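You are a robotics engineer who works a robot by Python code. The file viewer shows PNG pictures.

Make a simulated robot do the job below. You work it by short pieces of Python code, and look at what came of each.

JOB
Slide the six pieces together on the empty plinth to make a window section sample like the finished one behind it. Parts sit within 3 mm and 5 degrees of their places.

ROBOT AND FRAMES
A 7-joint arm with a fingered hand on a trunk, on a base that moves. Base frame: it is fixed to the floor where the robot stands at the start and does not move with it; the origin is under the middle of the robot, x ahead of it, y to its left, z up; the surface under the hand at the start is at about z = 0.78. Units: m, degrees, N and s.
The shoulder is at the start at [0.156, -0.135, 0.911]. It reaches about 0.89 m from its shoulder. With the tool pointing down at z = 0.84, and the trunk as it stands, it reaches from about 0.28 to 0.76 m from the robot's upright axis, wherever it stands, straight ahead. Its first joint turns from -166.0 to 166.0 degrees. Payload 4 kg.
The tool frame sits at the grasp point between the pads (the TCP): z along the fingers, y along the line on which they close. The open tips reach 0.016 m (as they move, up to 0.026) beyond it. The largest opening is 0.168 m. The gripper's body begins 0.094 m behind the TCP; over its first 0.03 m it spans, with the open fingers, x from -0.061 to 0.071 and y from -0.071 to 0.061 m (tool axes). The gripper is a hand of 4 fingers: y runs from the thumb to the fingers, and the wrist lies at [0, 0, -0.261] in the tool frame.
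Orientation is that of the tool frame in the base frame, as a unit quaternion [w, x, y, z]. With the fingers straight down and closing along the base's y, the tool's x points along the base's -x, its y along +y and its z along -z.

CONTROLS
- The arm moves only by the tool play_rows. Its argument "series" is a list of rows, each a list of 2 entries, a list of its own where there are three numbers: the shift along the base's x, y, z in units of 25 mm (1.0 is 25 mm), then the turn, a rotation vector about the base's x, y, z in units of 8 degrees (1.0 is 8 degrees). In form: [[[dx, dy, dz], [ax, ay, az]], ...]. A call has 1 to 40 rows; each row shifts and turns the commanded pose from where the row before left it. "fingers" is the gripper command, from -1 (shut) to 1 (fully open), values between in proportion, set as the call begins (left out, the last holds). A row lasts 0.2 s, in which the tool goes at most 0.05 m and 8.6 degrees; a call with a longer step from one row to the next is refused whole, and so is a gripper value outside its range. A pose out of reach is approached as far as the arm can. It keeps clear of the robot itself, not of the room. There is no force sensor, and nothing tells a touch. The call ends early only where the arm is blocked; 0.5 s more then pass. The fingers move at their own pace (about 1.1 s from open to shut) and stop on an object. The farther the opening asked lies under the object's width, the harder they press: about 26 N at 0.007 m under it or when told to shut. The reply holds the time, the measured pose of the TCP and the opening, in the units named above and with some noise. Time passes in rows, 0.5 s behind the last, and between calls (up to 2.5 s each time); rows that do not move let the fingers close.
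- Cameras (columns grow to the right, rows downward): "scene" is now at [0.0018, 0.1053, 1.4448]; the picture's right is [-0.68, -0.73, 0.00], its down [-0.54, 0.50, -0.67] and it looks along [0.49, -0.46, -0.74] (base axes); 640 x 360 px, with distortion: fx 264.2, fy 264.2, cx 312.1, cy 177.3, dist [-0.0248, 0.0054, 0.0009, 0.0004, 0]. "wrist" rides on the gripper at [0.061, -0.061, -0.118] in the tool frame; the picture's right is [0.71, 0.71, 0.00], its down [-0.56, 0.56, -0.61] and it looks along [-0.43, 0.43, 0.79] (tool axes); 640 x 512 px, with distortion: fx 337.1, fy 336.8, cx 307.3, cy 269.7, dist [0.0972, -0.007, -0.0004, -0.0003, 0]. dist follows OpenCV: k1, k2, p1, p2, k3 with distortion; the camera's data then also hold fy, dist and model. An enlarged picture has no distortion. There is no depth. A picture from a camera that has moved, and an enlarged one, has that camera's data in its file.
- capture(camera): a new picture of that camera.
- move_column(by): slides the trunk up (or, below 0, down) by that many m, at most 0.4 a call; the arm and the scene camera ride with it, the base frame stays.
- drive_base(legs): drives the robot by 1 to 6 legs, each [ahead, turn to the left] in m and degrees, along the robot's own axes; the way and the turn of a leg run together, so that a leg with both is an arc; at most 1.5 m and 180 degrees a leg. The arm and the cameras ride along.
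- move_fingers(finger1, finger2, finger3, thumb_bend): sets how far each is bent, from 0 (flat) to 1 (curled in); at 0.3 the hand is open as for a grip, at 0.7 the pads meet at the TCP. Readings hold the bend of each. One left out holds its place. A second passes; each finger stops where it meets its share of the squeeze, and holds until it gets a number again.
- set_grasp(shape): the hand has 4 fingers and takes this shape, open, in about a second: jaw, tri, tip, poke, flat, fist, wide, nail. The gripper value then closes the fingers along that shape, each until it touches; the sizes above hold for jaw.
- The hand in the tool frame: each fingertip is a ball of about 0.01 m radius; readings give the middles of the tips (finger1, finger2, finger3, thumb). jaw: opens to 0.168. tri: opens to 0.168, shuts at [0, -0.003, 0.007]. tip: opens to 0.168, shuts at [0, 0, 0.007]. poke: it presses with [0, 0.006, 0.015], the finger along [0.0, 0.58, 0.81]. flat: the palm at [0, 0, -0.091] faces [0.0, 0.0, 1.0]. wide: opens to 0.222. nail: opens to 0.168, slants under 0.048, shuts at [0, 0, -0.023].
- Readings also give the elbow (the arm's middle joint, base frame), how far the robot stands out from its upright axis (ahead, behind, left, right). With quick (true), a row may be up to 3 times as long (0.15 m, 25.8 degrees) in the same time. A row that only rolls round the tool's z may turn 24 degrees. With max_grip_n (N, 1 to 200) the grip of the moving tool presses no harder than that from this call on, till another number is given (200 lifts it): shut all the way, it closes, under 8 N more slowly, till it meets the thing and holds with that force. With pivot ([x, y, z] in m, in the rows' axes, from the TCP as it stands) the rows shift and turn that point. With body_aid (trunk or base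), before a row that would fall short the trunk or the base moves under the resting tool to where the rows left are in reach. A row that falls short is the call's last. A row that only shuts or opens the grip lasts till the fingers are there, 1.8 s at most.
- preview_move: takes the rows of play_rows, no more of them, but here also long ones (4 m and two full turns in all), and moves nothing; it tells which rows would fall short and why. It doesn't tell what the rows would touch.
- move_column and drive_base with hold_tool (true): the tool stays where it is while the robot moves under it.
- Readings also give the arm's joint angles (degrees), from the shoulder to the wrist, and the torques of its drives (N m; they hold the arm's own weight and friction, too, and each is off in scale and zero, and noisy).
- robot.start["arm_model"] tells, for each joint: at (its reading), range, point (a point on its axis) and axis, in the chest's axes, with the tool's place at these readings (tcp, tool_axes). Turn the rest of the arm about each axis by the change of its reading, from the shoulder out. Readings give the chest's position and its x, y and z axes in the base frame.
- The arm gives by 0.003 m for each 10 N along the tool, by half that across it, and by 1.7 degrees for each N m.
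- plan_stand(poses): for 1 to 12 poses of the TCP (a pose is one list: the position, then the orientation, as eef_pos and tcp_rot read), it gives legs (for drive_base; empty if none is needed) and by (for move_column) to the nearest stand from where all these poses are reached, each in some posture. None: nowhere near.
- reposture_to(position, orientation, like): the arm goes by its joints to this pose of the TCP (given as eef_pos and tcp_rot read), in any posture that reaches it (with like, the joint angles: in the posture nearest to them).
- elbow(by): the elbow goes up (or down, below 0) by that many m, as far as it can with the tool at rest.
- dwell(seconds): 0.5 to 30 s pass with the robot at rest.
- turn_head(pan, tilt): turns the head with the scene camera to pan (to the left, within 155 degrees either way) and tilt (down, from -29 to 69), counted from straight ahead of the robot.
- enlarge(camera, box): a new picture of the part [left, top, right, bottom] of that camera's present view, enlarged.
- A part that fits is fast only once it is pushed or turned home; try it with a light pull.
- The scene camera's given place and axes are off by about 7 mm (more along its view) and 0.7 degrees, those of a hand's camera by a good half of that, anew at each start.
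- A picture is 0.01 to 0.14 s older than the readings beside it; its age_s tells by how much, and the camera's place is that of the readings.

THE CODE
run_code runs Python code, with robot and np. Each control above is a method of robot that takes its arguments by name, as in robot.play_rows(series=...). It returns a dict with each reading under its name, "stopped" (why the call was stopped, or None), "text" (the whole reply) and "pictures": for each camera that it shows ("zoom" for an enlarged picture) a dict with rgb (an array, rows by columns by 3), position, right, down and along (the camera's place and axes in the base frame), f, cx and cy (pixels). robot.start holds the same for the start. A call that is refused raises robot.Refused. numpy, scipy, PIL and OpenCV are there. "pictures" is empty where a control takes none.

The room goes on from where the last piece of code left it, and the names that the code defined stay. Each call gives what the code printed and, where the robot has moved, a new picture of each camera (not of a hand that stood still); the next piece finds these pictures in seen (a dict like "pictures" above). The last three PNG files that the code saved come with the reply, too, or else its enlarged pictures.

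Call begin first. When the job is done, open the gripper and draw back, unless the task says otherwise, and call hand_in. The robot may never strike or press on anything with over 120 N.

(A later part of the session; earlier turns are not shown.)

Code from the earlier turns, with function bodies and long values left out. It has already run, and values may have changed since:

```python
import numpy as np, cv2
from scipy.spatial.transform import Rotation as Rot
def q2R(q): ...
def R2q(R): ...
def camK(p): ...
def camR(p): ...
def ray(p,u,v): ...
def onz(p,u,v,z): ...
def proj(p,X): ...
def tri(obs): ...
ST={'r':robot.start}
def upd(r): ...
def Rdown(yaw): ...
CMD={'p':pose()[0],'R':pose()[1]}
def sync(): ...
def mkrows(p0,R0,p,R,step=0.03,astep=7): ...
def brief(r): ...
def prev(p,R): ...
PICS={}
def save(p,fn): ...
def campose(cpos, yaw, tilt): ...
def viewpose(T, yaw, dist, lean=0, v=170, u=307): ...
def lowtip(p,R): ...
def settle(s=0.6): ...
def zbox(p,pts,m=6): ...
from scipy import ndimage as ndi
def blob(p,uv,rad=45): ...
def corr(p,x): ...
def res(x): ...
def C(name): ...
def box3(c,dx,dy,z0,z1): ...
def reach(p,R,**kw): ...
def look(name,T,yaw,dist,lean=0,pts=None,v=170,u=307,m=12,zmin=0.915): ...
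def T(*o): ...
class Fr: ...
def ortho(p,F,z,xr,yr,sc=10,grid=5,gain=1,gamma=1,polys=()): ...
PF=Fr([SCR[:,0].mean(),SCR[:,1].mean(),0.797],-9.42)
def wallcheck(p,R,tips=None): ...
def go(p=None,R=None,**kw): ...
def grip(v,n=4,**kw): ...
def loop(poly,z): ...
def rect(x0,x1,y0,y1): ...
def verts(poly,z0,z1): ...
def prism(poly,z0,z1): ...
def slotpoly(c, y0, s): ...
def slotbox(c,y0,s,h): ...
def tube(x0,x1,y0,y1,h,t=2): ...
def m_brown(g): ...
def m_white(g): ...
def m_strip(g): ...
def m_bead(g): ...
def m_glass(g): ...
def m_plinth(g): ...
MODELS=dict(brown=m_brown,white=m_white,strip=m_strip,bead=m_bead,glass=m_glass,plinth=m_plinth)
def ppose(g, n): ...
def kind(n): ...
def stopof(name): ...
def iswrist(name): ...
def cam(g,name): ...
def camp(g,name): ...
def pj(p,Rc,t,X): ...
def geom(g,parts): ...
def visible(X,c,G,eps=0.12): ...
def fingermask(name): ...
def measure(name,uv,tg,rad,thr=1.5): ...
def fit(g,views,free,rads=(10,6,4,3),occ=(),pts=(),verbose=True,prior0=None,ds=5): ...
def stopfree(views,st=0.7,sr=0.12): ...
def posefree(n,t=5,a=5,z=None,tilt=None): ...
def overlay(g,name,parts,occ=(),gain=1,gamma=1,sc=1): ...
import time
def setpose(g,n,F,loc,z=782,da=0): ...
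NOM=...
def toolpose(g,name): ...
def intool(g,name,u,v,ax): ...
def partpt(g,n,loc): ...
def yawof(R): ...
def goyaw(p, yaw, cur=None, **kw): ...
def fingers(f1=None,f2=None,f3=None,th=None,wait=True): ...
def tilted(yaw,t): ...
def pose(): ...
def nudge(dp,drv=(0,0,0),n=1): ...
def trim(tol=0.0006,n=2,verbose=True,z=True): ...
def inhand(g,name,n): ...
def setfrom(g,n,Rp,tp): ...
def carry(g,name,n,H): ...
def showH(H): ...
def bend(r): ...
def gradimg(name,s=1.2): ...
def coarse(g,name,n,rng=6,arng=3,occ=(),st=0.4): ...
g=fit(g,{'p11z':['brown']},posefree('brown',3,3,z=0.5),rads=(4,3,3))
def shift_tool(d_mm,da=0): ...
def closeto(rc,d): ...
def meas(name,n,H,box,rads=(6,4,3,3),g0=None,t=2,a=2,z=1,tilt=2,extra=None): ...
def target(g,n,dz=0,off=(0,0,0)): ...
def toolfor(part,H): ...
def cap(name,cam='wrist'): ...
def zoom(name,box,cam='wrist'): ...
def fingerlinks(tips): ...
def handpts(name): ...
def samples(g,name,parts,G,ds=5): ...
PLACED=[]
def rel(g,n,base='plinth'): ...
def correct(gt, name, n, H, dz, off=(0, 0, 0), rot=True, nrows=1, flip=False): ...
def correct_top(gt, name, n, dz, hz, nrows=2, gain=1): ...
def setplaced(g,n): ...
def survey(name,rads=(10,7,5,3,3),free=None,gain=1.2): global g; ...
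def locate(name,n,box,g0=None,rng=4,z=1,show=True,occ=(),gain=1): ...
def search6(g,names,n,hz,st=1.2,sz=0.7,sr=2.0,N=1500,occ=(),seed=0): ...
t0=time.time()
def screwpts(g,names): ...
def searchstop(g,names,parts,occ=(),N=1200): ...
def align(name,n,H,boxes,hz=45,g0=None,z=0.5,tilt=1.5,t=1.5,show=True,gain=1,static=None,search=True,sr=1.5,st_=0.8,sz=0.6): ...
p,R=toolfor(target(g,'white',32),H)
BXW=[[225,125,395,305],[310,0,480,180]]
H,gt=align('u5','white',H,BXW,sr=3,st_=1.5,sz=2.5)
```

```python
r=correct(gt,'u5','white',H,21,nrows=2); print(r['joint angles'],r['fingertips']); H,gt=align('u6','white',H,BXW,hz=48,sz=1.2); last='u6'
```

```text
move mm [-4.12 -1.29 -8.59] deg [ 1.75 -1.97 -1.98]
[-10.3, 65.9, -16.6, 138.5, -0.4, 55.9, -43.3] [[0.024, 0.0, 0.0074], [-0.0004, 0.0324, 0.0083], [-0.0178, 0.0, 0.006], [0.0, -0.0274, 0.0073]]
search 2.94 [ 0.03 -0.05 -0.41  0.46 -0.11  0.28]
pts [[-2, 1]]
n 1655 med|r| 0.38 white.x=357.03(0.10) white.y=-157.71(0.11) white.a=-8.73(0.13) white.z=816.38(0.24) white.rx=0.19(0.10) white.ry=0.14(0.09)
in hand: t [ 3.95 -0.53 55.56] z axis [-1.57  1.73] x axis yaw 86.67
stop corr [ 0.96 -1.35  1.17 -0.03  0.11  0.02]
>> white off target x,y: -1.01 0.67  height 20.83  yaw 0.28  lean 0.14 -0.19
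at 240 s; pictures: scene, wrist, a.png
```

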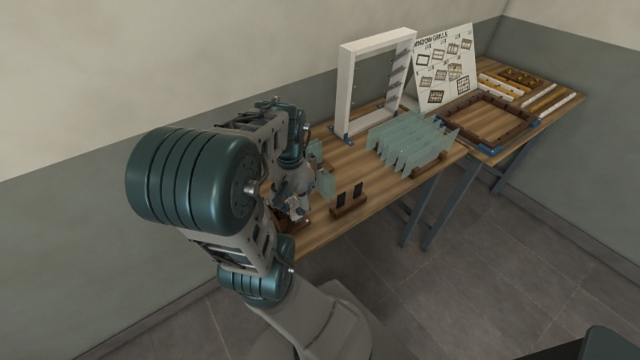

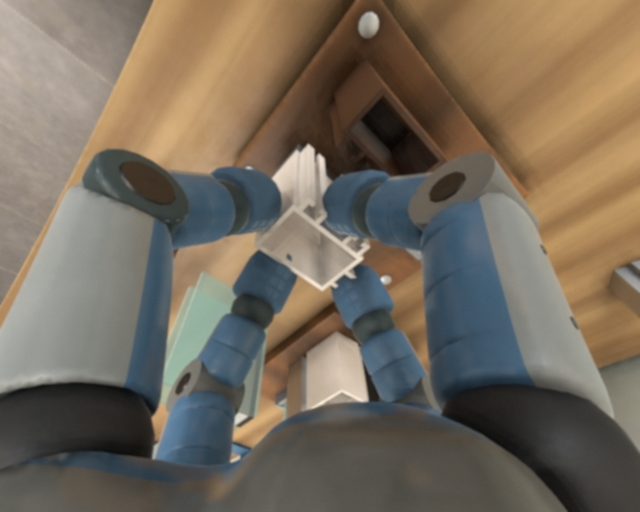

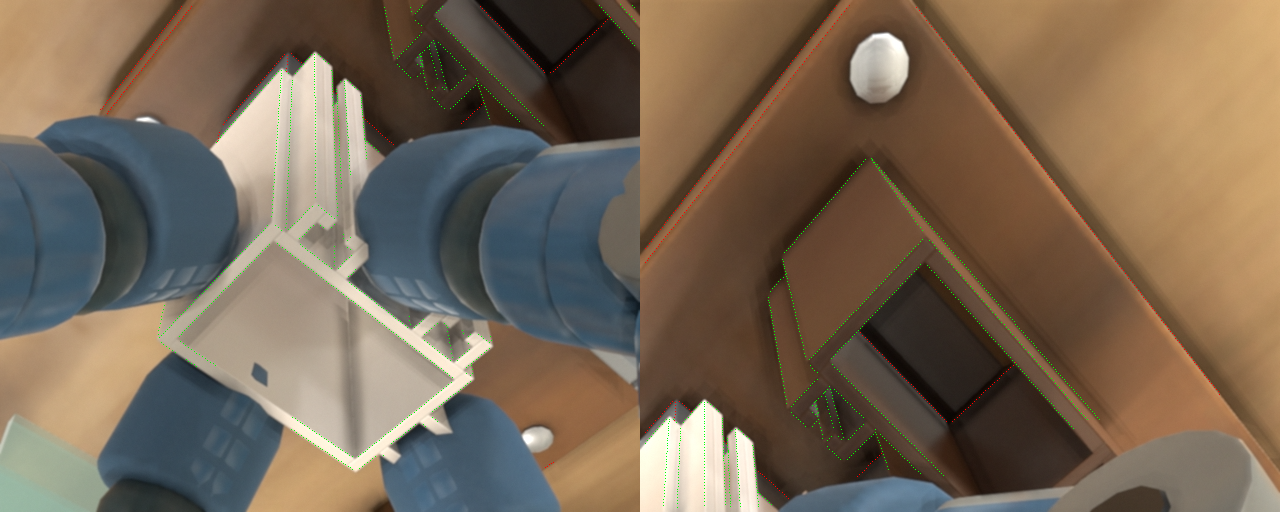

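```python
r=correct(gt,last,'white',H,19.5,rot=False); print(r['joint angles']); last='u7'; H,gt=align(last,'white',H,BXW,hz=48)
correct_top(gt,last,'white',14,48,gain=0.6); last='u8'; H,gt=align(last,'white',H,BXW,hz=48)
```

```text
move mm [ 0.89 -0.82 -1.33] deg [0. 0. 0.]
[-10.3, 65.7, -16.2, 138.5, -0.3, 55.4, -43.2]
search 2.904 [-0.01 -0.01 -0.25  0.43 -0.12  0.12]
pts [[-2, 1]]
n 1614 med|r| 0.37 white.x=357.85(0.10) white.y=-158.42(0.11) white.a=-8.70(0.13) white.z=814.54(0.24) white.rx=0.21(0.11) white.ry=0.15(0.10)
in hand: t [ 3.95 -0.52 55.59] z axis [-1.59  1.72] x axis yaw 86.67
stop corr [ 0.9   0.33  0.19 -0.    0.08  0.01]
>> white off target x,y: -0.08 0.10  height 19.00  yaw 0.31  lean 0.15 -0.20
move mm [-0.02  0.05 -5.  ]
[-10.2, 65.6, -15.7, 139.2, -0.3, 54.3, -43.2] [-0.07, -0.04, -3.95, -5.68, 0.05, 0.0, -0.05]
search 2.88 [ 0.02  0.08 -0.04  0.25 -0.32  0.18]
pts [[-2, 1]]
n 1592 med|r| 0.37 white.x=357.79(0.10) white.y=-158.60(0.11) white.a=-8.71(0.13) white.z=810.16(0.24) white.rx=0.07(0.11) white.ry=-0.09(0.10)
in hand: t [ 3.92 -0.35 55.44] z axis [-1.5   1.49] x axis yaw 86.7
stop corr [ 0.14 -0.22 -0.2  -0.01  0.16  0.03]
>> white off target x,y: -0.12 -0.08  height 14.62  yaw 0.30  lean -0.09 -0.07
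at 242 s; pictures: scene, wrist, a.png
```

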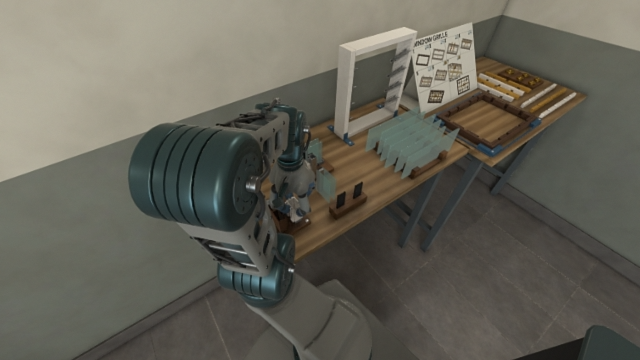

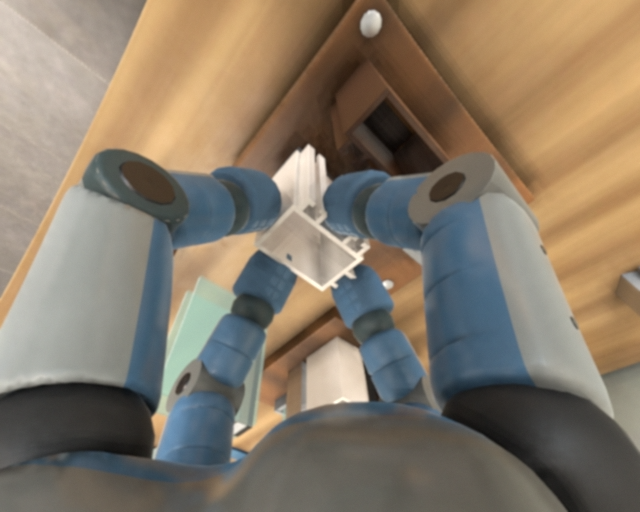

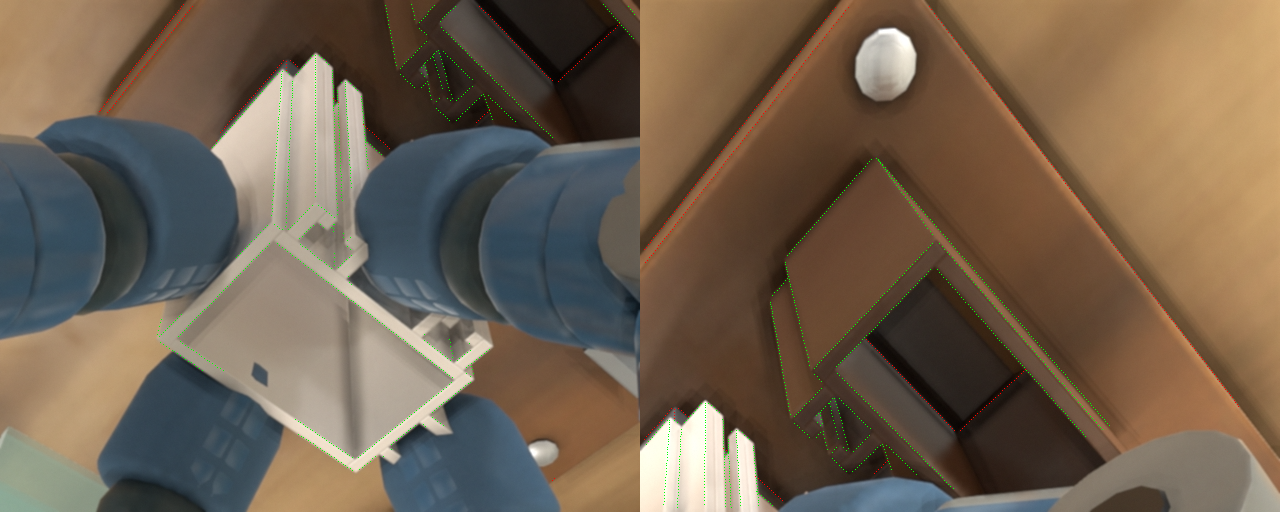

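```python
for i,dz in enumerate([10,6]):
    correct_top(gt,last,'white',dz,48,gain=0.6); last='u%d'%(9+i); H,gt=align(last,'white',H,BXW,hz=48)
```

```text
move mm [ 0.13  0.07 -4.62]
[-13.8, 70.1, -13.2, 137.9, -0.3, 53.1, -44.1] [-0.12, -0.08, -4.18, -5.41, 0.0, 0.01, -0.03]
search 2.875 [-0.11  0.12 -0.06 -0.13 -0.02 -0.08]
pts [[-2, 1]]
n 1528 med|r| 0.38 white.x=357.77(0.10) white.y=-158.17(0.11) white.a=-8.84(0.14) white.z=805.73(0.24) white.rx=-0.55(0.11) white.ry=-0.26(0.10)
in hand: t [ 3.48 -0.24 55.43] z axis [-0.93  1.32] x axis yaw 86.8
stop corr [-0.33 -0.28 -0.03  0.02  0.13  0.08]
>> white off target x,y: -0.20 0.34  height 10.18  yaw 0.17  lean -0.26 0.55
move mm [ 0.17 -0.51 -4.18]
[-13.7, 69.8, -12.4, 138.1, -0.3, 52.2, -43.8] [0.01, -0.07, -4.69, -6.16, -0.02, -0.45, -0.06]
search 2.804 [-0.45  0.05 -0.41 -0.28  0.38  0.28]
pts [[-2, -1]]
n 1520 med|r| 0.36 white.x=358.25(0.10) white.y=-158.78(0.11) white.a=-8.30(0.14) white.z=800.34(0.23) white.rx=-0.87(0.11) white.ry=-0.13(0.11)
in hand: t [ 2.6  -0.23 56.72] z axis [-0.51  1.29] x axis yaw 86.24
stop corr [-0.45 -0.52  0.3   0.01  0.03  0.03]
>> white off target x,y: 0.37 -0.19  height 4.80  yaw 0.71  lean -0.14 0.87
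at 245 s; pictures: scene, wrist, a.png
```

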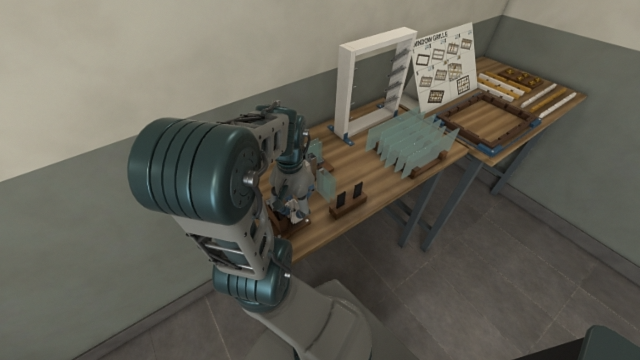

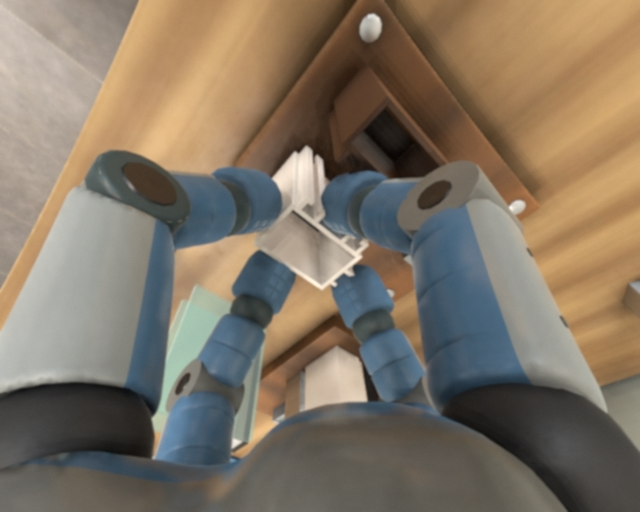

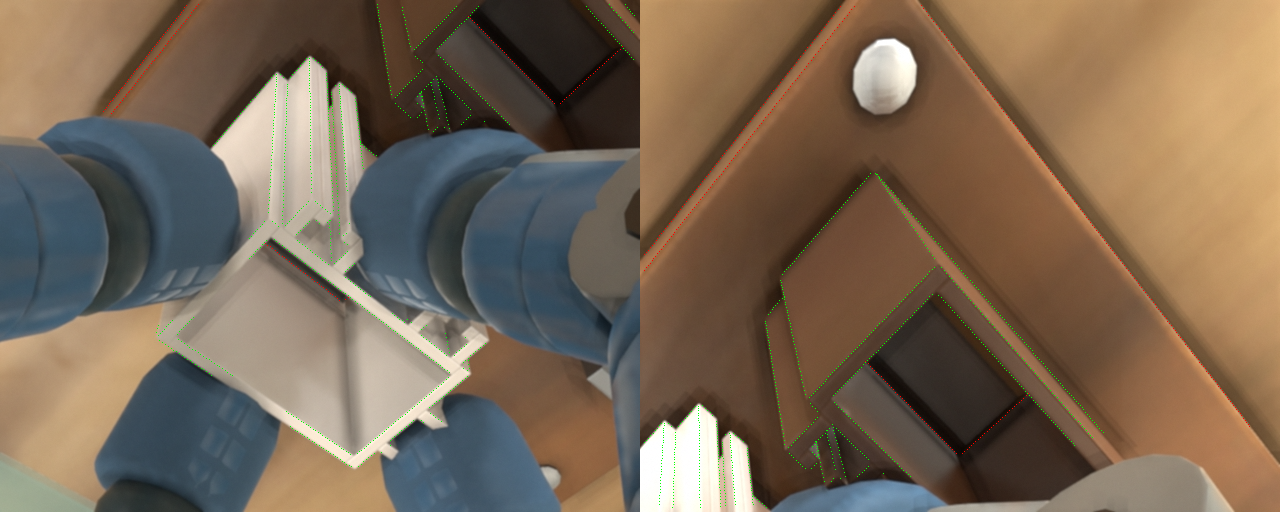

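```python
print(ST['r']['fingertips'])
correct_top(gt,last,'white',1.0,48,gain=0.4); last='u11'; H,gt=align(last,'white',H,BXW,hz=48)
fingers(f1=bend(25.5),f2=bend(40),f3=bend(27),th=bend(34)); fingers(f1=bend(27),f2=bend(46),f3=bend(34),th=bend(41))
d=PF.R@np.array([0,0.002,0]); go(CMD['p']+d+[0,0,0.006],step=0.003); go(CMD['p']+d+[0,0,0.04],step=0.008); go([0.375,-0.15,0.95],Rdown(-99)); settle()
setplaced(g,'white'); fingers(0.38,0.38,0.38,0.38); gt=survey('r1')
```

```text
[[0.024, 0.0006, 0.0093], [-0.0005, 0.0322, 0.0087], [-0.0189, 0.0002, 0.0082], [0.0, -0.0262, 0.0073]]
move mm [-0.13 -0.2  -3.8 ]
[-13.7, 69.7, -12.0, 138.6, -0.3, 51.2, -43.8] [-0.06, 0.05, -4.61, -5.63, -0.04, -0.02, -0.06]
search 2.778 [ 0.15  0.2  -0.11  0.35  1.04 -1.03]
pts [[-1, 0]]
n 1457 med|r| 0.46 white.x=358.33(0.10) white.y=-158.94(0.11) white.a=-9.10(0.14) white.z=796.06(0.25) white.rx=-1.21(0.11) white.ry=0.37(0.10)
in hand: t [ 2.86 -1.07 56.15] z axis [-0.34  2.19] x axis yaw 87.03
stop corr [ 0.64  0.3  -1.1  -0.1  -0.2   0.  ]
>> white off target x,y: 0.47 -0.33  height 0.52  yaw -0.09  lean 0.37 1.21
bend [0.62, 0.55, 0.61, 0.58] tips [[25.4, -0.2, 6.6], [0.1, 41.6, 6.7], [-28.3, 0.1, 6.5], [0.5, -35.3, 7.1]] None
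bend [0.62, 0.52, 0.58, 0.55] tips [[26.3, 0.6, 8.0], [0.0, 47.0, 6.4], [-34.6, 0.3, 6.6], [0.0, -41.1, 7.5]] None
t 257.9 pos [ 0.3575 -0.1582  0.8578] err mm [-0.2  0.9 -1.2] rot err [0. 0. 0.] w 0.0332 stop None
t 259.6 pos [ 0.3571 -0.156   0.895 ] err mm [-1.   1.2 -4. ] rot err [-0.2  0.   0.1] w 0.0353 stop None
t 260.4 pos [ 0.3769 -0.1475  0.9485] err mm [ 1.9  2.5 -1.5] rot err [-0.3  0.2 -0.2] w 0.0353 stop None
bend [0.38, 0.38, 0.38, 0.38] tips [[76.7, -0.4, 5.9], [0.0, 77.2, 7.3], [-77.2, 0.1, 7.7], [0.0, -77.8, 7.3]] None
n 2369 med|r| 0.31 brown.x=-33.85(0.27) brown.y=26.85(0.31) brown.a=0.59(0.11) brown.z=-0.66(0.41) brown.rx=0.13(0.32) brown.ry=0.22(0.27) white.x=-33.93(0.19) white.y=-24.36(0.26) white.a=-0.00(0.16) white.z=-0.38(0.41) white.rx=0.23(0.27) white.ry=0.15(0.20)
stop corr [ 0.46 -0.39 -0.04 -0.03  0.09  0.21]
at 264 s; pictures: scene, wrist, a.png
```

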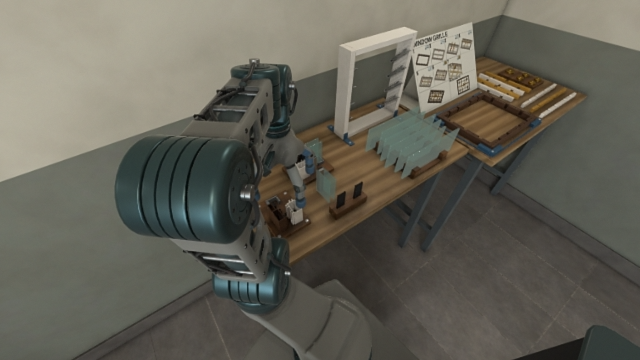

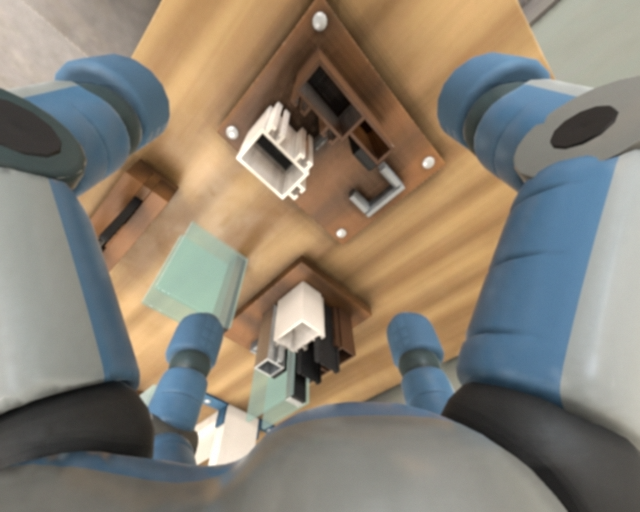

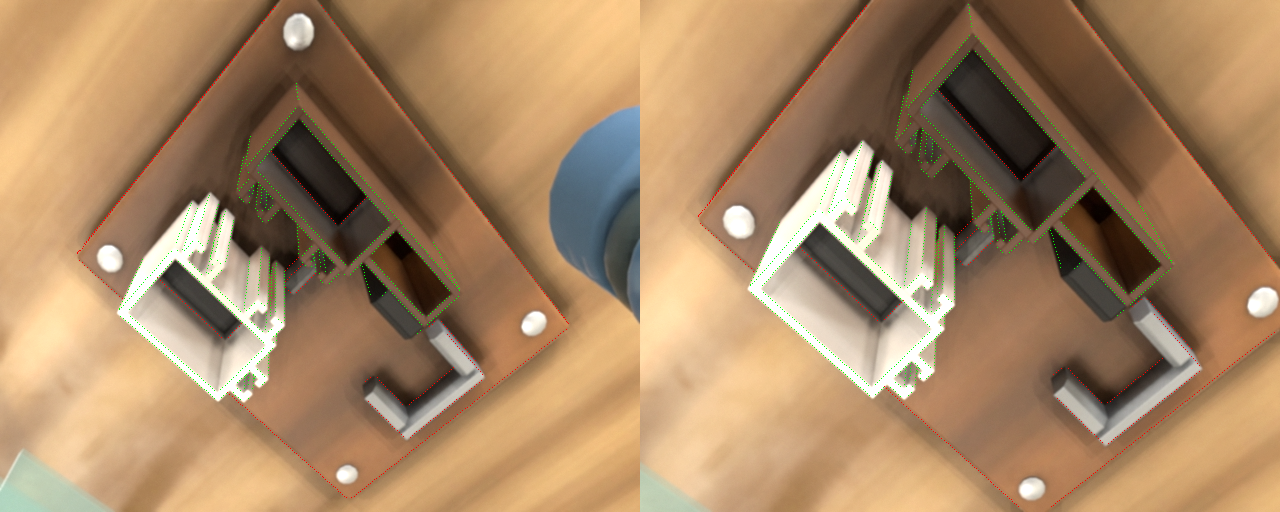

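```python
CMD['yaw']=-99
goyaw([0.385,-0.125,0.945],-9); settle(); gt=survey('r2')
def refit(names,parts=None):
    global g
    v={n+s:['plinth']+PLACED for n in names for s in('_0','_1')}; gt=dict(g)
    for n in names: gt=searchstop(gt,[n+'_0',n+'_1'],['plinth']+PLACED)
    fr=stopfree(v,1,0.12)
    for n in (parts or PLACED): fr.update(posefree(n,0.7,1))
    g=fit(gt,v,fr,rads=(5,4,3,3),pts=screwpts(gt,list(v)))
refit(['r1','r2'])
print('slots',[np.round(ppose(g,'plinth')[0].T@(partpt(g,n,(x,y,0))-ppose(g,'plinth')[1]),2)[:2] for x in(-12,12) for n,y in(('brown',-12),('white',15))])
```

```text
t 267.1 pos [ 0.3847 -0.1254  0.9429] err mm [-0.3 -0.4 -2.1] rot err [-0.1 -0.3 -0.2] w 0.0936 stop None
n 2313 med|r| 0.31 brown.x=-33.80(0.19) brown.y=26.80(0.28) brown.a=0.56(0.14) brown.z=-0.25(0.42) brown.rx=-0.33(0.27) brown.ry=0.07(0.21) white.x=-34.06(0.24) white.y=-24.21(0.22) white.a=-0.13(0.15) white.z=-0.37(0.40) white.rx=-0.09(0.24) white.ry=0.24(0.26)
stop corr [ 1.54  0.55 -1.13  0.1   0.03 -0.01]
pts [[-1, -1], [-1, -1], [0, 0], [0, 0], [-1, -1], [0, -1], [0, -1], [0, 0], [0, 0], [0, -1], [0, 0], [-1, -1]]
n 5056 med|r| 0.34 brown.x=-33.74(0.06) brown.y=26.85(0.06) brown.a=0.56(0.08) white.x=-33.89(0.06) white.y=-24.36(0.06) white.a=-0.05(0.10)
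slots [array([-45.62,  14.73]), array([-45.87,  -9.34]), array([-21.62,  14.97]), array([-21.87,  -9.37])]
at 268 s; pictures: scene, wrist, a.png
```

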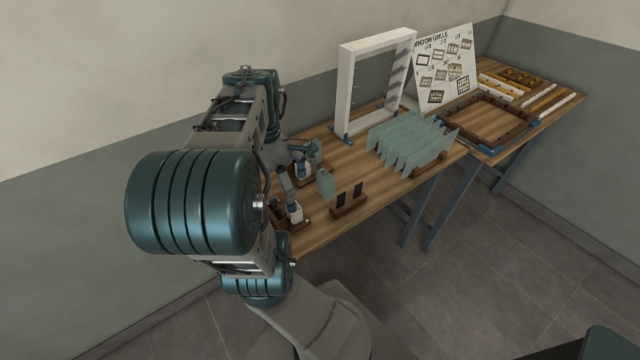

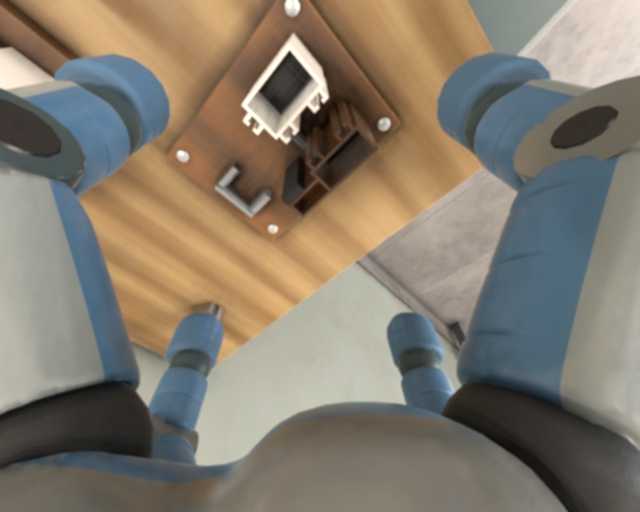

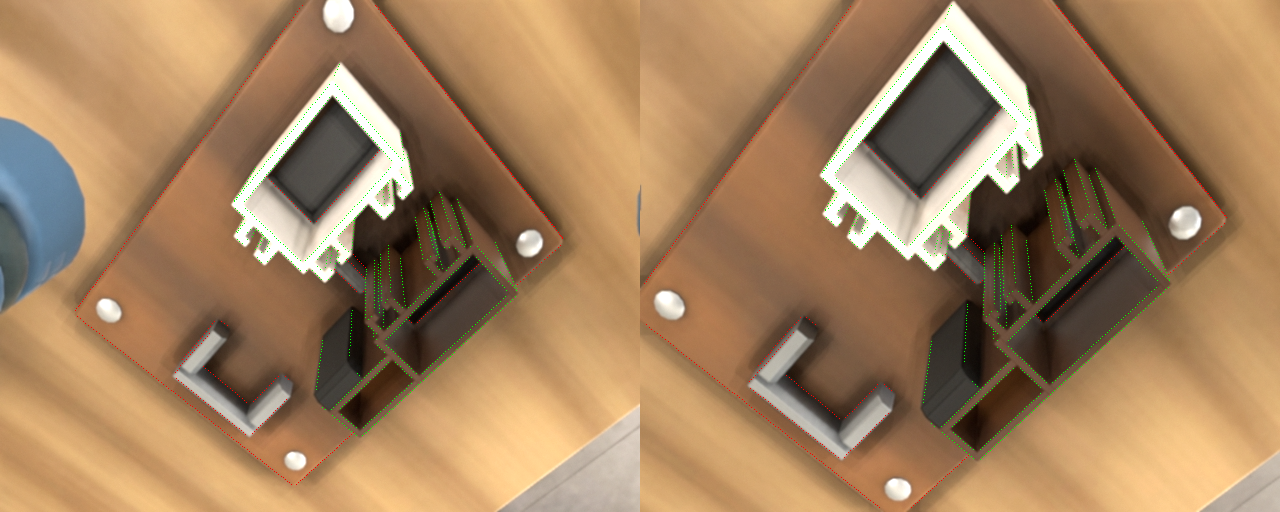

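```python
NOM['strip2']=(-21.75,2.8,0); NOM['strip1']=(-45.75,2.7,0)
fingers(f1=0.36,f3=0.42,f2=bend(28.5),th=bend(31))
ps=partpt(g,'strip2',(0,0,73+7))/1000; print(ps)
go([0.32,-0.27,0.96],Rdown(-9.1)); go(ps+[0,0,0.06]); go(ps+[0,0,0.03],step=0.012); settle(); trim(n=1); print(ST['r']['joint angles'])
BS=[245,130,385,290]
cap('v0'); zoom('v0z',BS); save(np.hstack([overlay(g,'v0',['strip1','strip2','glass']),cv2.copyMakeBorder(overlay(g,'v0z',['strip1','strip2'],gain=1.5),0,0,0,0,0)]),'a.png')
```

```text
bend [0.36, 0.61, 0.42, 0.6] tips [[81.3, -0.5, 5.7], [0.3, 28.9, 7.1], [-68.5, -0.4, 6.5], [0.4, -30.8, 7.2]] None
[ 0.2782 -0.3382  0.8674]
t 271.9 pos [ 0.3195 -0.272   0.9571] err mm [-0.5 -2.  -2.9] rot err [ 0.1 -0.2 -0.2] w 0.0712 stop None
t 273.0 pos [ 0.2784 -0.3371  0.9246] err mm [ 0.2  1.1 -2.8] rot err [ 0.1 -0.2 -0.2] w 0.0712 stop None
t 274.1 pos [ 0.2773 -0.3406  0.8937] err mm [-0.9 -2.4 -3.7] rot err [-0.  -0.2 -0.2] w 0.0712 stop None
t 275.8 pos [ 0.2771 -0.3374  0.898 ] err mm [-1.1  0.8  0.6] rot err [ 0.5  0.1 -0.3] w 0.0712 stop None
[18.4, 59.7, -3.6, 120.2, 0.0, 63.7, -158.8]
at 276 s; pictures: scene, wrist, a.png
```

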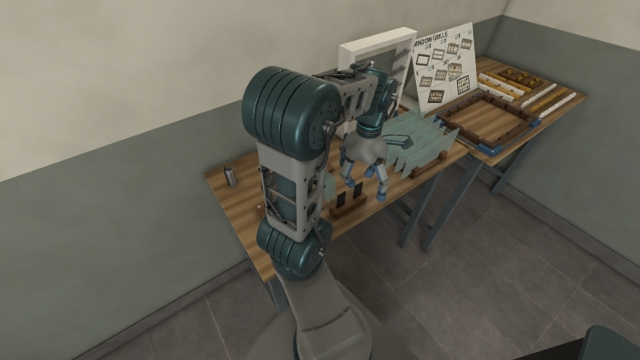

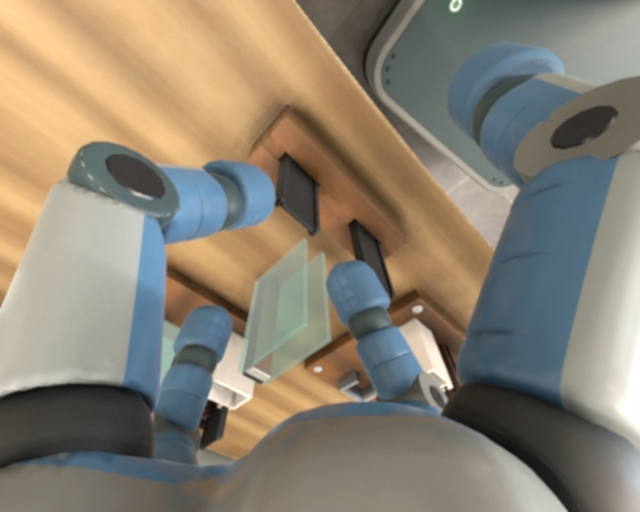

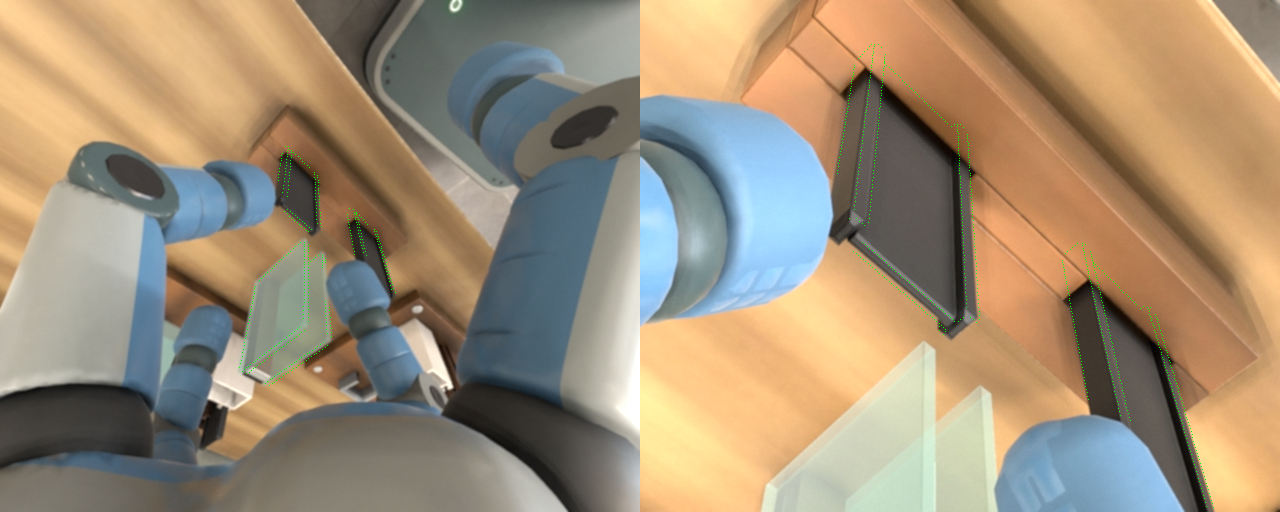

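```python
def m_holder(g):
    return loop(rect(-16,16,-59,59),0),[(-16,-3.4,-59,59,-30,0),(3.4,16,-59,59,-30,0),(-4,4,-59,-46,-30,0),(-4,4,46,59,-30,0),(-4,4,-18,18,-30,0)]
MODELS['holder']=m_holder
g.update({'holder.x':(g['strip1.x']+g['strip2.x'])/2,'holder.y':(g['strip1.y']+g['strip2.y'])/2,'holder.z':811,'holder.a':-9.1})
for n in('strip1','strip2'): g[n+'.rx']=g[n+'.ry']=0
H,gt=locate('v1','strip2',BS,occ=['holder'],z=0.7,gain=1.5)
shift_tool([H[1][0],H[1][1],H[1][2]-80-14])
H,gt=locate('v2','strip2',BS,g0=gt,occ=['holder'],z=0.7,gain=1.5)
```

```text
coarse strip2 3.3 0.0 [-0.4 -0.4]
n 177 med|r| 0.28 strip2.x=277.60(0.28) strip2.y=-338.98(0.19) strip2.a=-9.61(0.36) strip2.z=787.20(0.59)
in hand: t [ -1.88  -3.42 110.61] z axis [0.14 0.29] x axis yaw -179.74
coarse strip2 3.34 0.0 [2.8 1.6]
n 211 med|r| 0.33 strip2.x=280.30(0.28) strip2.y=-337.37(0.21) strip2.a=-9.11(0.31) strip2.z=787.42(0.55)
in hand: t [ 0.16 -0.96 96.24] z axis [0.06 0.32] x axis yaw 179.82
at 277 s; pictures: scene, wrist, a.png
```

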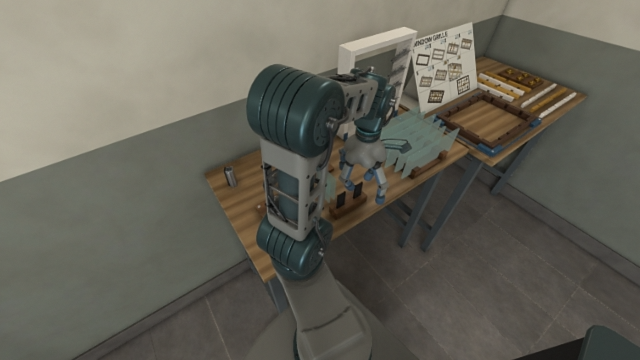

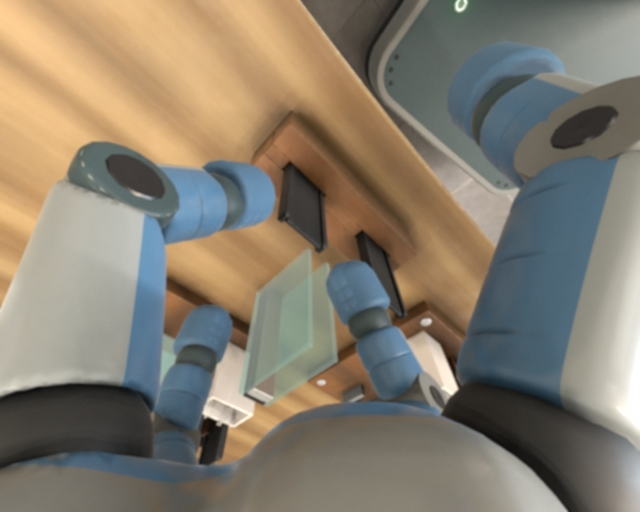

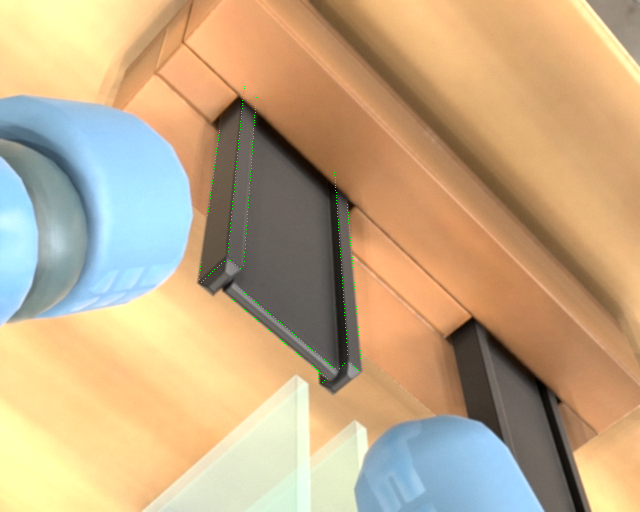

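```python
fingers(f2=bend(27),th=bend(29))
Hp=H; dp=CMD['R']@np.array([H[1][0],H[1][1],H[1][2]-80.5])/1000; nudge(dp,n=3); settle(0.6); sync()
BS=[250,140,380,290]
H,gt=locate('v3','strip2',BS,g0=g,occ=['holder'],z=1,gain=1.5)
zoom('v3s',[315,165,395,225],'scene'); save(PICS['v3s'],'b.png')
```

```text
bend [0.36, 0.61, 0.42, 0.61] tips [[81.3, -0.5, 5.7], [-0.1, 28.1, 6.8], [-68.5, -0.4, 6.5], [0.4, -30.8, 7.2]] None
coarse strip2 3.25 -1.0 [0.8 1.2]
n 259 med|r| 0.40 strip2.x=278.82(0.31) strip2.y=-337.17(0.22) strip2.a=-9.52(0.30) strip2.z=786.91(0.54)
in hand: t [ 0.02 -0.19 80.6 ] z axis [0.14 0.36] x axis yaw -179.79
at 280 s; pictures: scene, wrist, a.png, b.png
```

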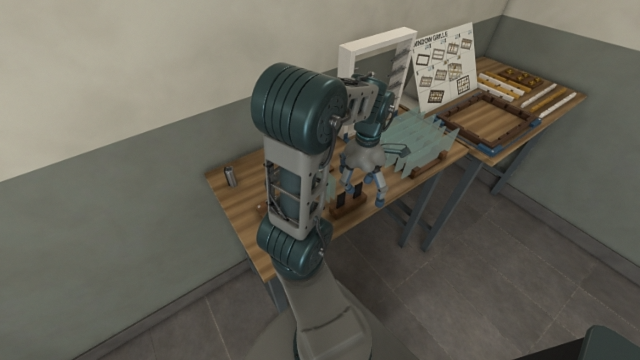

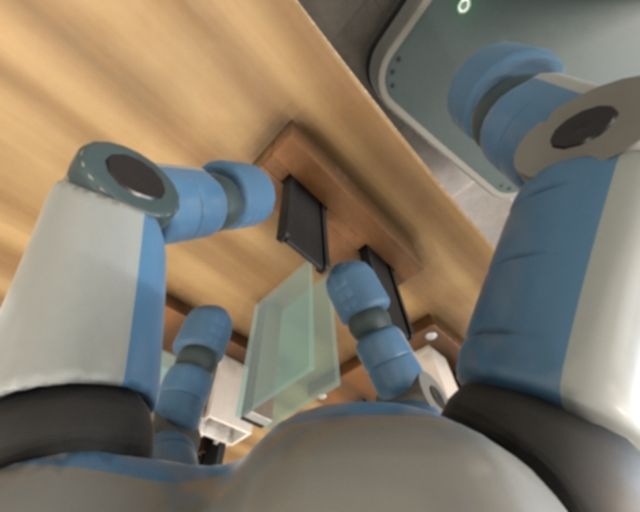

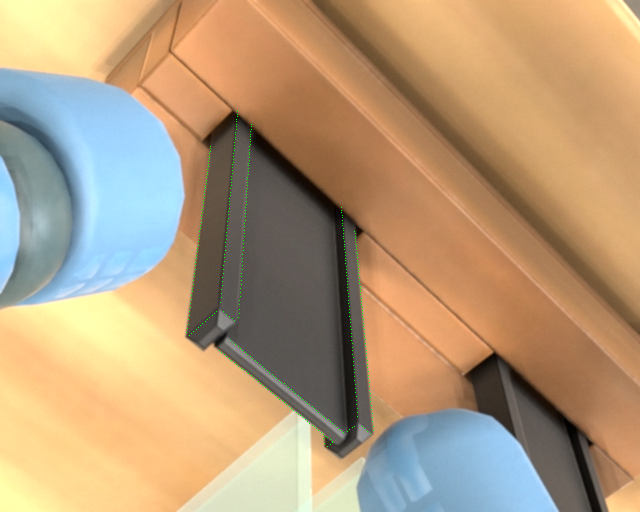

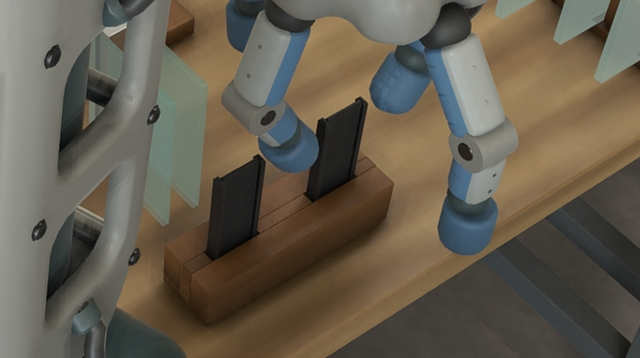

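```python
rc=dict(f2=23.2+H[1][1],th=23.2-H[1][1])
closeto(rc,0); closeto(rc,dict(f2=-4.2,th=-2.6))
def meas2(name,n,H,box,hz,occ=(),gain=1.5,sz=0.5,g0=None,sr=1.5):
    cap(name); zoom(name+'z',box); gt=dict(g if g0 is None else g0); carry(gt,name+'z',n,H)
    gt=search6(gt,[name+'z'],n,hz,st=0.7,sz=sz,sr=sr,occ=occ)
    gt=fit(gt,{name+'z':[n]},posefree(n,1,1.5,z=0.5,tilt=1),rads=(3,3),occ=occ); H=inhand(gt,name+'z',n); showH(H)
    print('  grip point in tool',np.round(H[1]+H[0]@[0,0,hz],2)); save(overlay(gt,name+'z',[n],occ=occ,gain=gain),'a.png'); return H,gt
H,gt=meas2('v4','strip2',H,BS,73.5,occ=['holder'])
go(CMD['p']+[0,0,0.012],step=0.004); settle(0.5)
H,gt=meas2('v5','strip2',H,BS,73.5,occ=['holder']); print(ST['r']['fingertips'])
```

```text
bend [0.36, 0.63, 0.42, 0.63] tips [[81.3, -0.5, 5.7], [-0.2, 25.2, 6.7], [-68.5, -0.4, 6.5], [-0.2, -24.0, 7.1]] None
bend [0.36, 0.65, 0.42, 0.64] tips [[81.3, -0.5, 5.7], [-0.3, 19.8, 6.0], [-68.5, -0.4, 6.5], [0.0, -21.8, 7.8]] None
search 3.226 [ 0.14 -1.03  0.12  2.27  0.03 -0.13]
n 151 med|r| 0.34 strip2.x=278.95(0.63) strip2.y=-335.50(0.43) strip2.a=-9.43(0.39) strip2.z=787.00(0.45) strip2.rx=2.10(0.46) strip2.ry=0.33(0.42)
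in hand: t [ 0.18  1.63 80.51] z axis [-0.19 -1.75] x axis yaw -179.88
  grip point in tool [-0.06 -0.62  7.05]
t 284.2 pos [ 0.2801 -0.3417  0.8783] err mm [ 0.5 -2.1 -1. ] rot err [-0.1  0.   0. ] w 0.0685 stop None
search 3.238 [ 0.17  0.12 -0.06  0.67  0.16  0.29]
n 215 med|r| 0.29 strip2.x=279.66(0.19) strip2.y=-335.98(0.18) strip2.a=-9.31(0.30) strip2.z=797.66(0.43) strip2.rx=2.46(0.24) strip2.ry=0.66(0.11)
in hand: t [ 0.59  2.37 80.63] z axis [-0.57 -2.27] x axis yaw 179.96
  grip point in tool [-0.14 -0.54  7.19]
[[0.0813, -0.0005, 0.0057], [-0.0003, 0.0198, 0.006], [-0.0685, -0.0004, 0.0065], [0.0, -0.0218, 0.0078]]
at 285 s; pictures: scene, wrist, a.png
```

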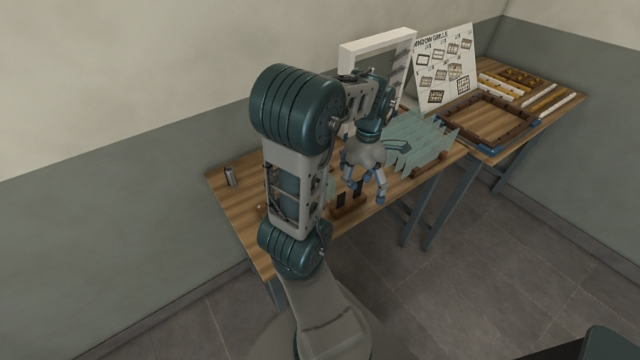

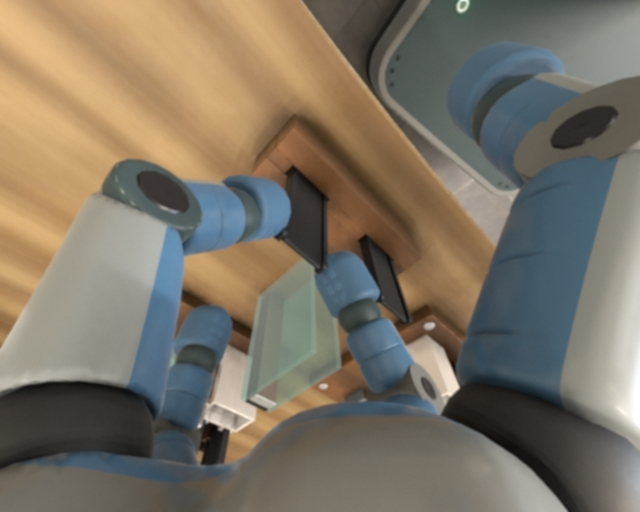

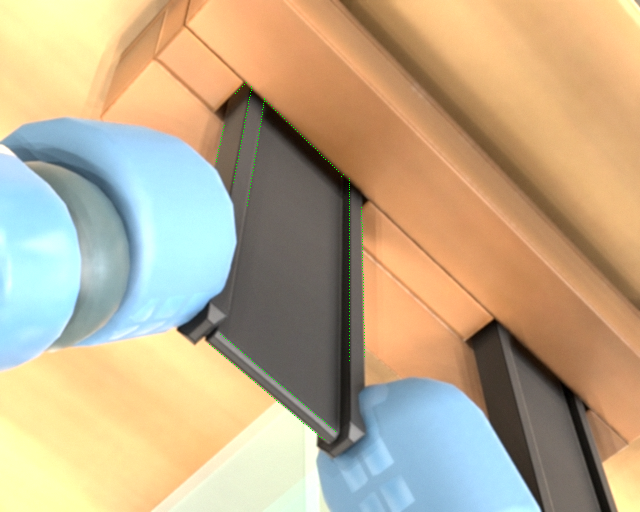

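```python
go(CMD['p']+[0,0,0.022],step=0.005); go(CMD['p']+[0,0,0.075],step=0.02)
p,R=toolfor(target(g,'strip2',75),H); print(p)
go([0.35,-0.2,0.975],R,step=0.02); go([p[0],p[1],0.975],step=0.02); go(p,step=0.01); settle(); brief(ST['r']); print(ST['r']['joint angles'],ST['r']['fingertips'])
BS=[255,155,375,280]
H,gt=meas2('v6','strip2',H,BS,73.5,gain=2)
```

```text
t 286.2 pos [ 0.2783 -0.34    0.9003] err mm [-1.3 -0.4 -1. ] rot err [-0.1  0.   0. ] w 0.0685 stop None
t 287.5 pos [ 0.2812 -0.3403  0.9765] err mm [ 1.6 -0.7  0.2] rot err [-0.1  0.   0. ] w 0.0685 stop None
[ 0.3745 -0.1332  0.9512]
t 289.6 pos [ 0.3497 -0.2016  0.9749] err mm [-0.3 -1.6 -0.1] rot err [-0.4  0.3  0.3] w 0.0685 stop None
t 290.9 pos [ 0.375  -0.1346  0.9732] err mm [ 0.5 -1.4 -1.8] rot err [-0.2  0.1  0.4] w 0.0685 stop None
t 291.9 pos [ 0.3742 -0.1347  0.9503] err mm [-0.3 -1.5 -0.9] rot err [-0.2  0.1  0.2] w 0.0685 stop None
t 292.5 pos [ 0.3742 -0.1345  0.9505] err mm [-0.3 -1.3 -0.7] rot err [-0.2  0.1  0.3] w 0.0685 stop None
[-10.3, 53.5, -23.6, 127.7, 6.4, 74.0, -130.7] [[0.0813, -0.0005, 0.0057], [-0.0003, 0.0198, 0.006], [-0.0685, -0.0004, 0.0065], [0.0, -0.0218, 0.0078]]
search 3.066 [-0.15 -0.39  0.38  0.03 -0.23  0.39]
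n 287 med|r| 0.41 strip2.x=374.43(0.16) strip2.y=-133.95(0.12) strip2.a=-8.53(0.24) strip2.z=869.21(0.40) strip2.rx=-0.15(0.16) strip2.ry=-0.21(0.10)
in hand: t [ 0.36  2.08 80.27] z axis [-0.29 -2.31] x axis yaw 179.77
  grip point in tool [-0.01 -0.88  6.83]
at 293 s; pictures: scene, wrist, a.png
```

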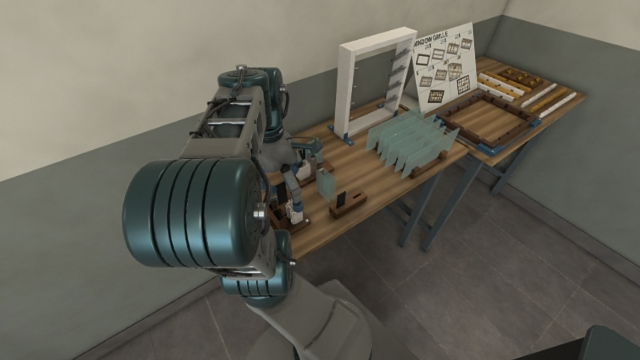

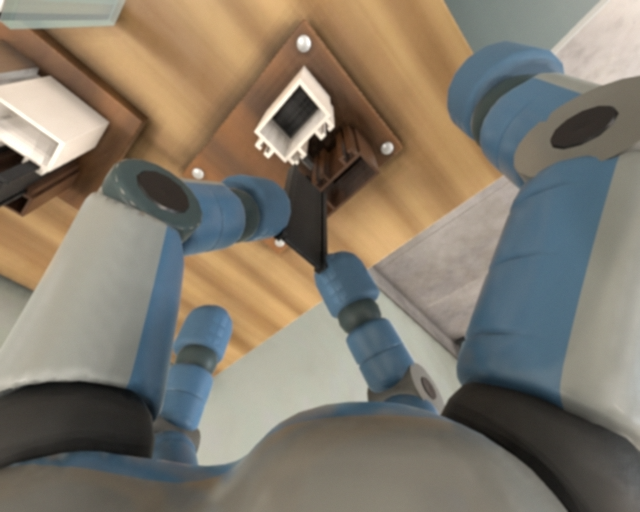

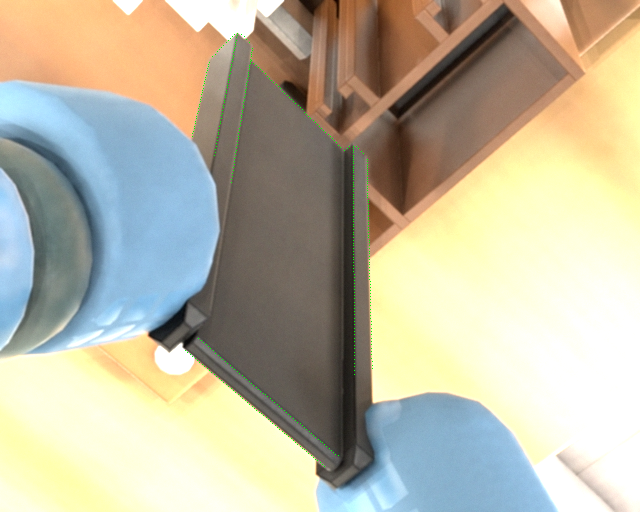

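```python
BXS=[[250,140,380,275],[235,20,425,172]]
def al(name,n,H,**kw):
    k=dict(hz=73.5,sr=0.7,st_=0.4,sz=0.4,z=0.3,tilt=0.7,t=1,gain=1.5); k.update(kw); return align(name,n,H,BXS,**k)
H,gt=al('v7','strip2',H)
r=correct(gt,'v7','strip2',H,63,off=(0,0,-0.6),nrows=3); print(r['joint angles']); H,gt=al('v8','strip2',H)
r=correct(gt,'v8','strip2',H,58.5,off=(0,0,-0.6),rot=False,nrows=2); print(r['joint angles']); H,gt=al('v9','strip2',H); last='v9'
```

```text
search 2.974 [-0.01 -0.11  0.08  0.06  0.04  0.32]
pts [[1, -2], [1, -2], [1, -2]]
n 2265 med|r| 0.47 strip2.x=374.56(0.14) strip2.y=-134.33(0.11) strip2.a=-8.39(0.26) strip2.z=869.54(0.28) strip2.rx=-0.04(0.17) strip2.ry=-0.16(0.10)
in hand: t [ 0.36  2.07 80.2 ] z axis [-0.26 -2.34] x axis yaw 179.66
stop corr [ 0.39 -0.75  0.26  0.1   0.07  0.03]
>> strip2 off target x,y: -0.01 -0.29  height 74.00  yaw 0.63  lean -0.16 0.04
move mm [  0.29   0.2  -11.  ] deg [ 0.06  0.15 -1.23]
[-10.4, 53.7, -23.2, 129.4, 5.8, 72.0, -129.0]
search 3.017 [-0.11 -0.05  0.27 -0.02  0.06  0.19]
pts [[1, -2], [0, -1], [1, -2], [1, -2]]
n 2334 med|r| 0.48 strip2.x=374.46(0.14) strip2.y=-134.25(0.10) strip2.a=-9.50(0.25) strip2.z=860.04(0.28) strip2.rx=0.01(0.16) strip2.ry=-0.22(0.10)
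in hand: t [ 0.41  2.02 79.95] z axis [-0.2  -2.38] x axis yaw 179.62
stop corr [ 0.96  0.14  0.5   0.18  0.11 -0.04]
>> strip2 off target x,y: -0.12 -0.23  height 64.50  yaw -0.49  lean -0.22 -0.01
move mm [ 0.15  0.21 -6.  ] deg [0. 0. 0.]
[-10.4, 53.8, -23.1, 130.7, 5.4, 70.6, -128.7]
search 2.991 [-0.04 -0.06  0.14 -0.07  0.16 -0.01]
pts [[1, -2], [0, -1], [1, -2], [1, -2]]
n 2359 med|r| 0.51 strip2.x=373.98(0.15) strip2.y=-133.77(0.10) strip2.a=-9.57(0.26) strip2.z=853.38(0.28) strip2.rx=0.01(0.17) strip2.ry=-0.17(0.11)
in hand: t [ 0.5   1.93 79.82] z axis [-0.23 -2.38] x axis yaw 179.67
stop corr [ 0.45 -0.1  -0.17  0.13  0.19  0.08]
>> strip2 off target x,y: -0.66 0.18  height 57.84  yaw -0.55  lean -0.17 -0.01
at 295 s; pictures: scene, wrist, a.png
```

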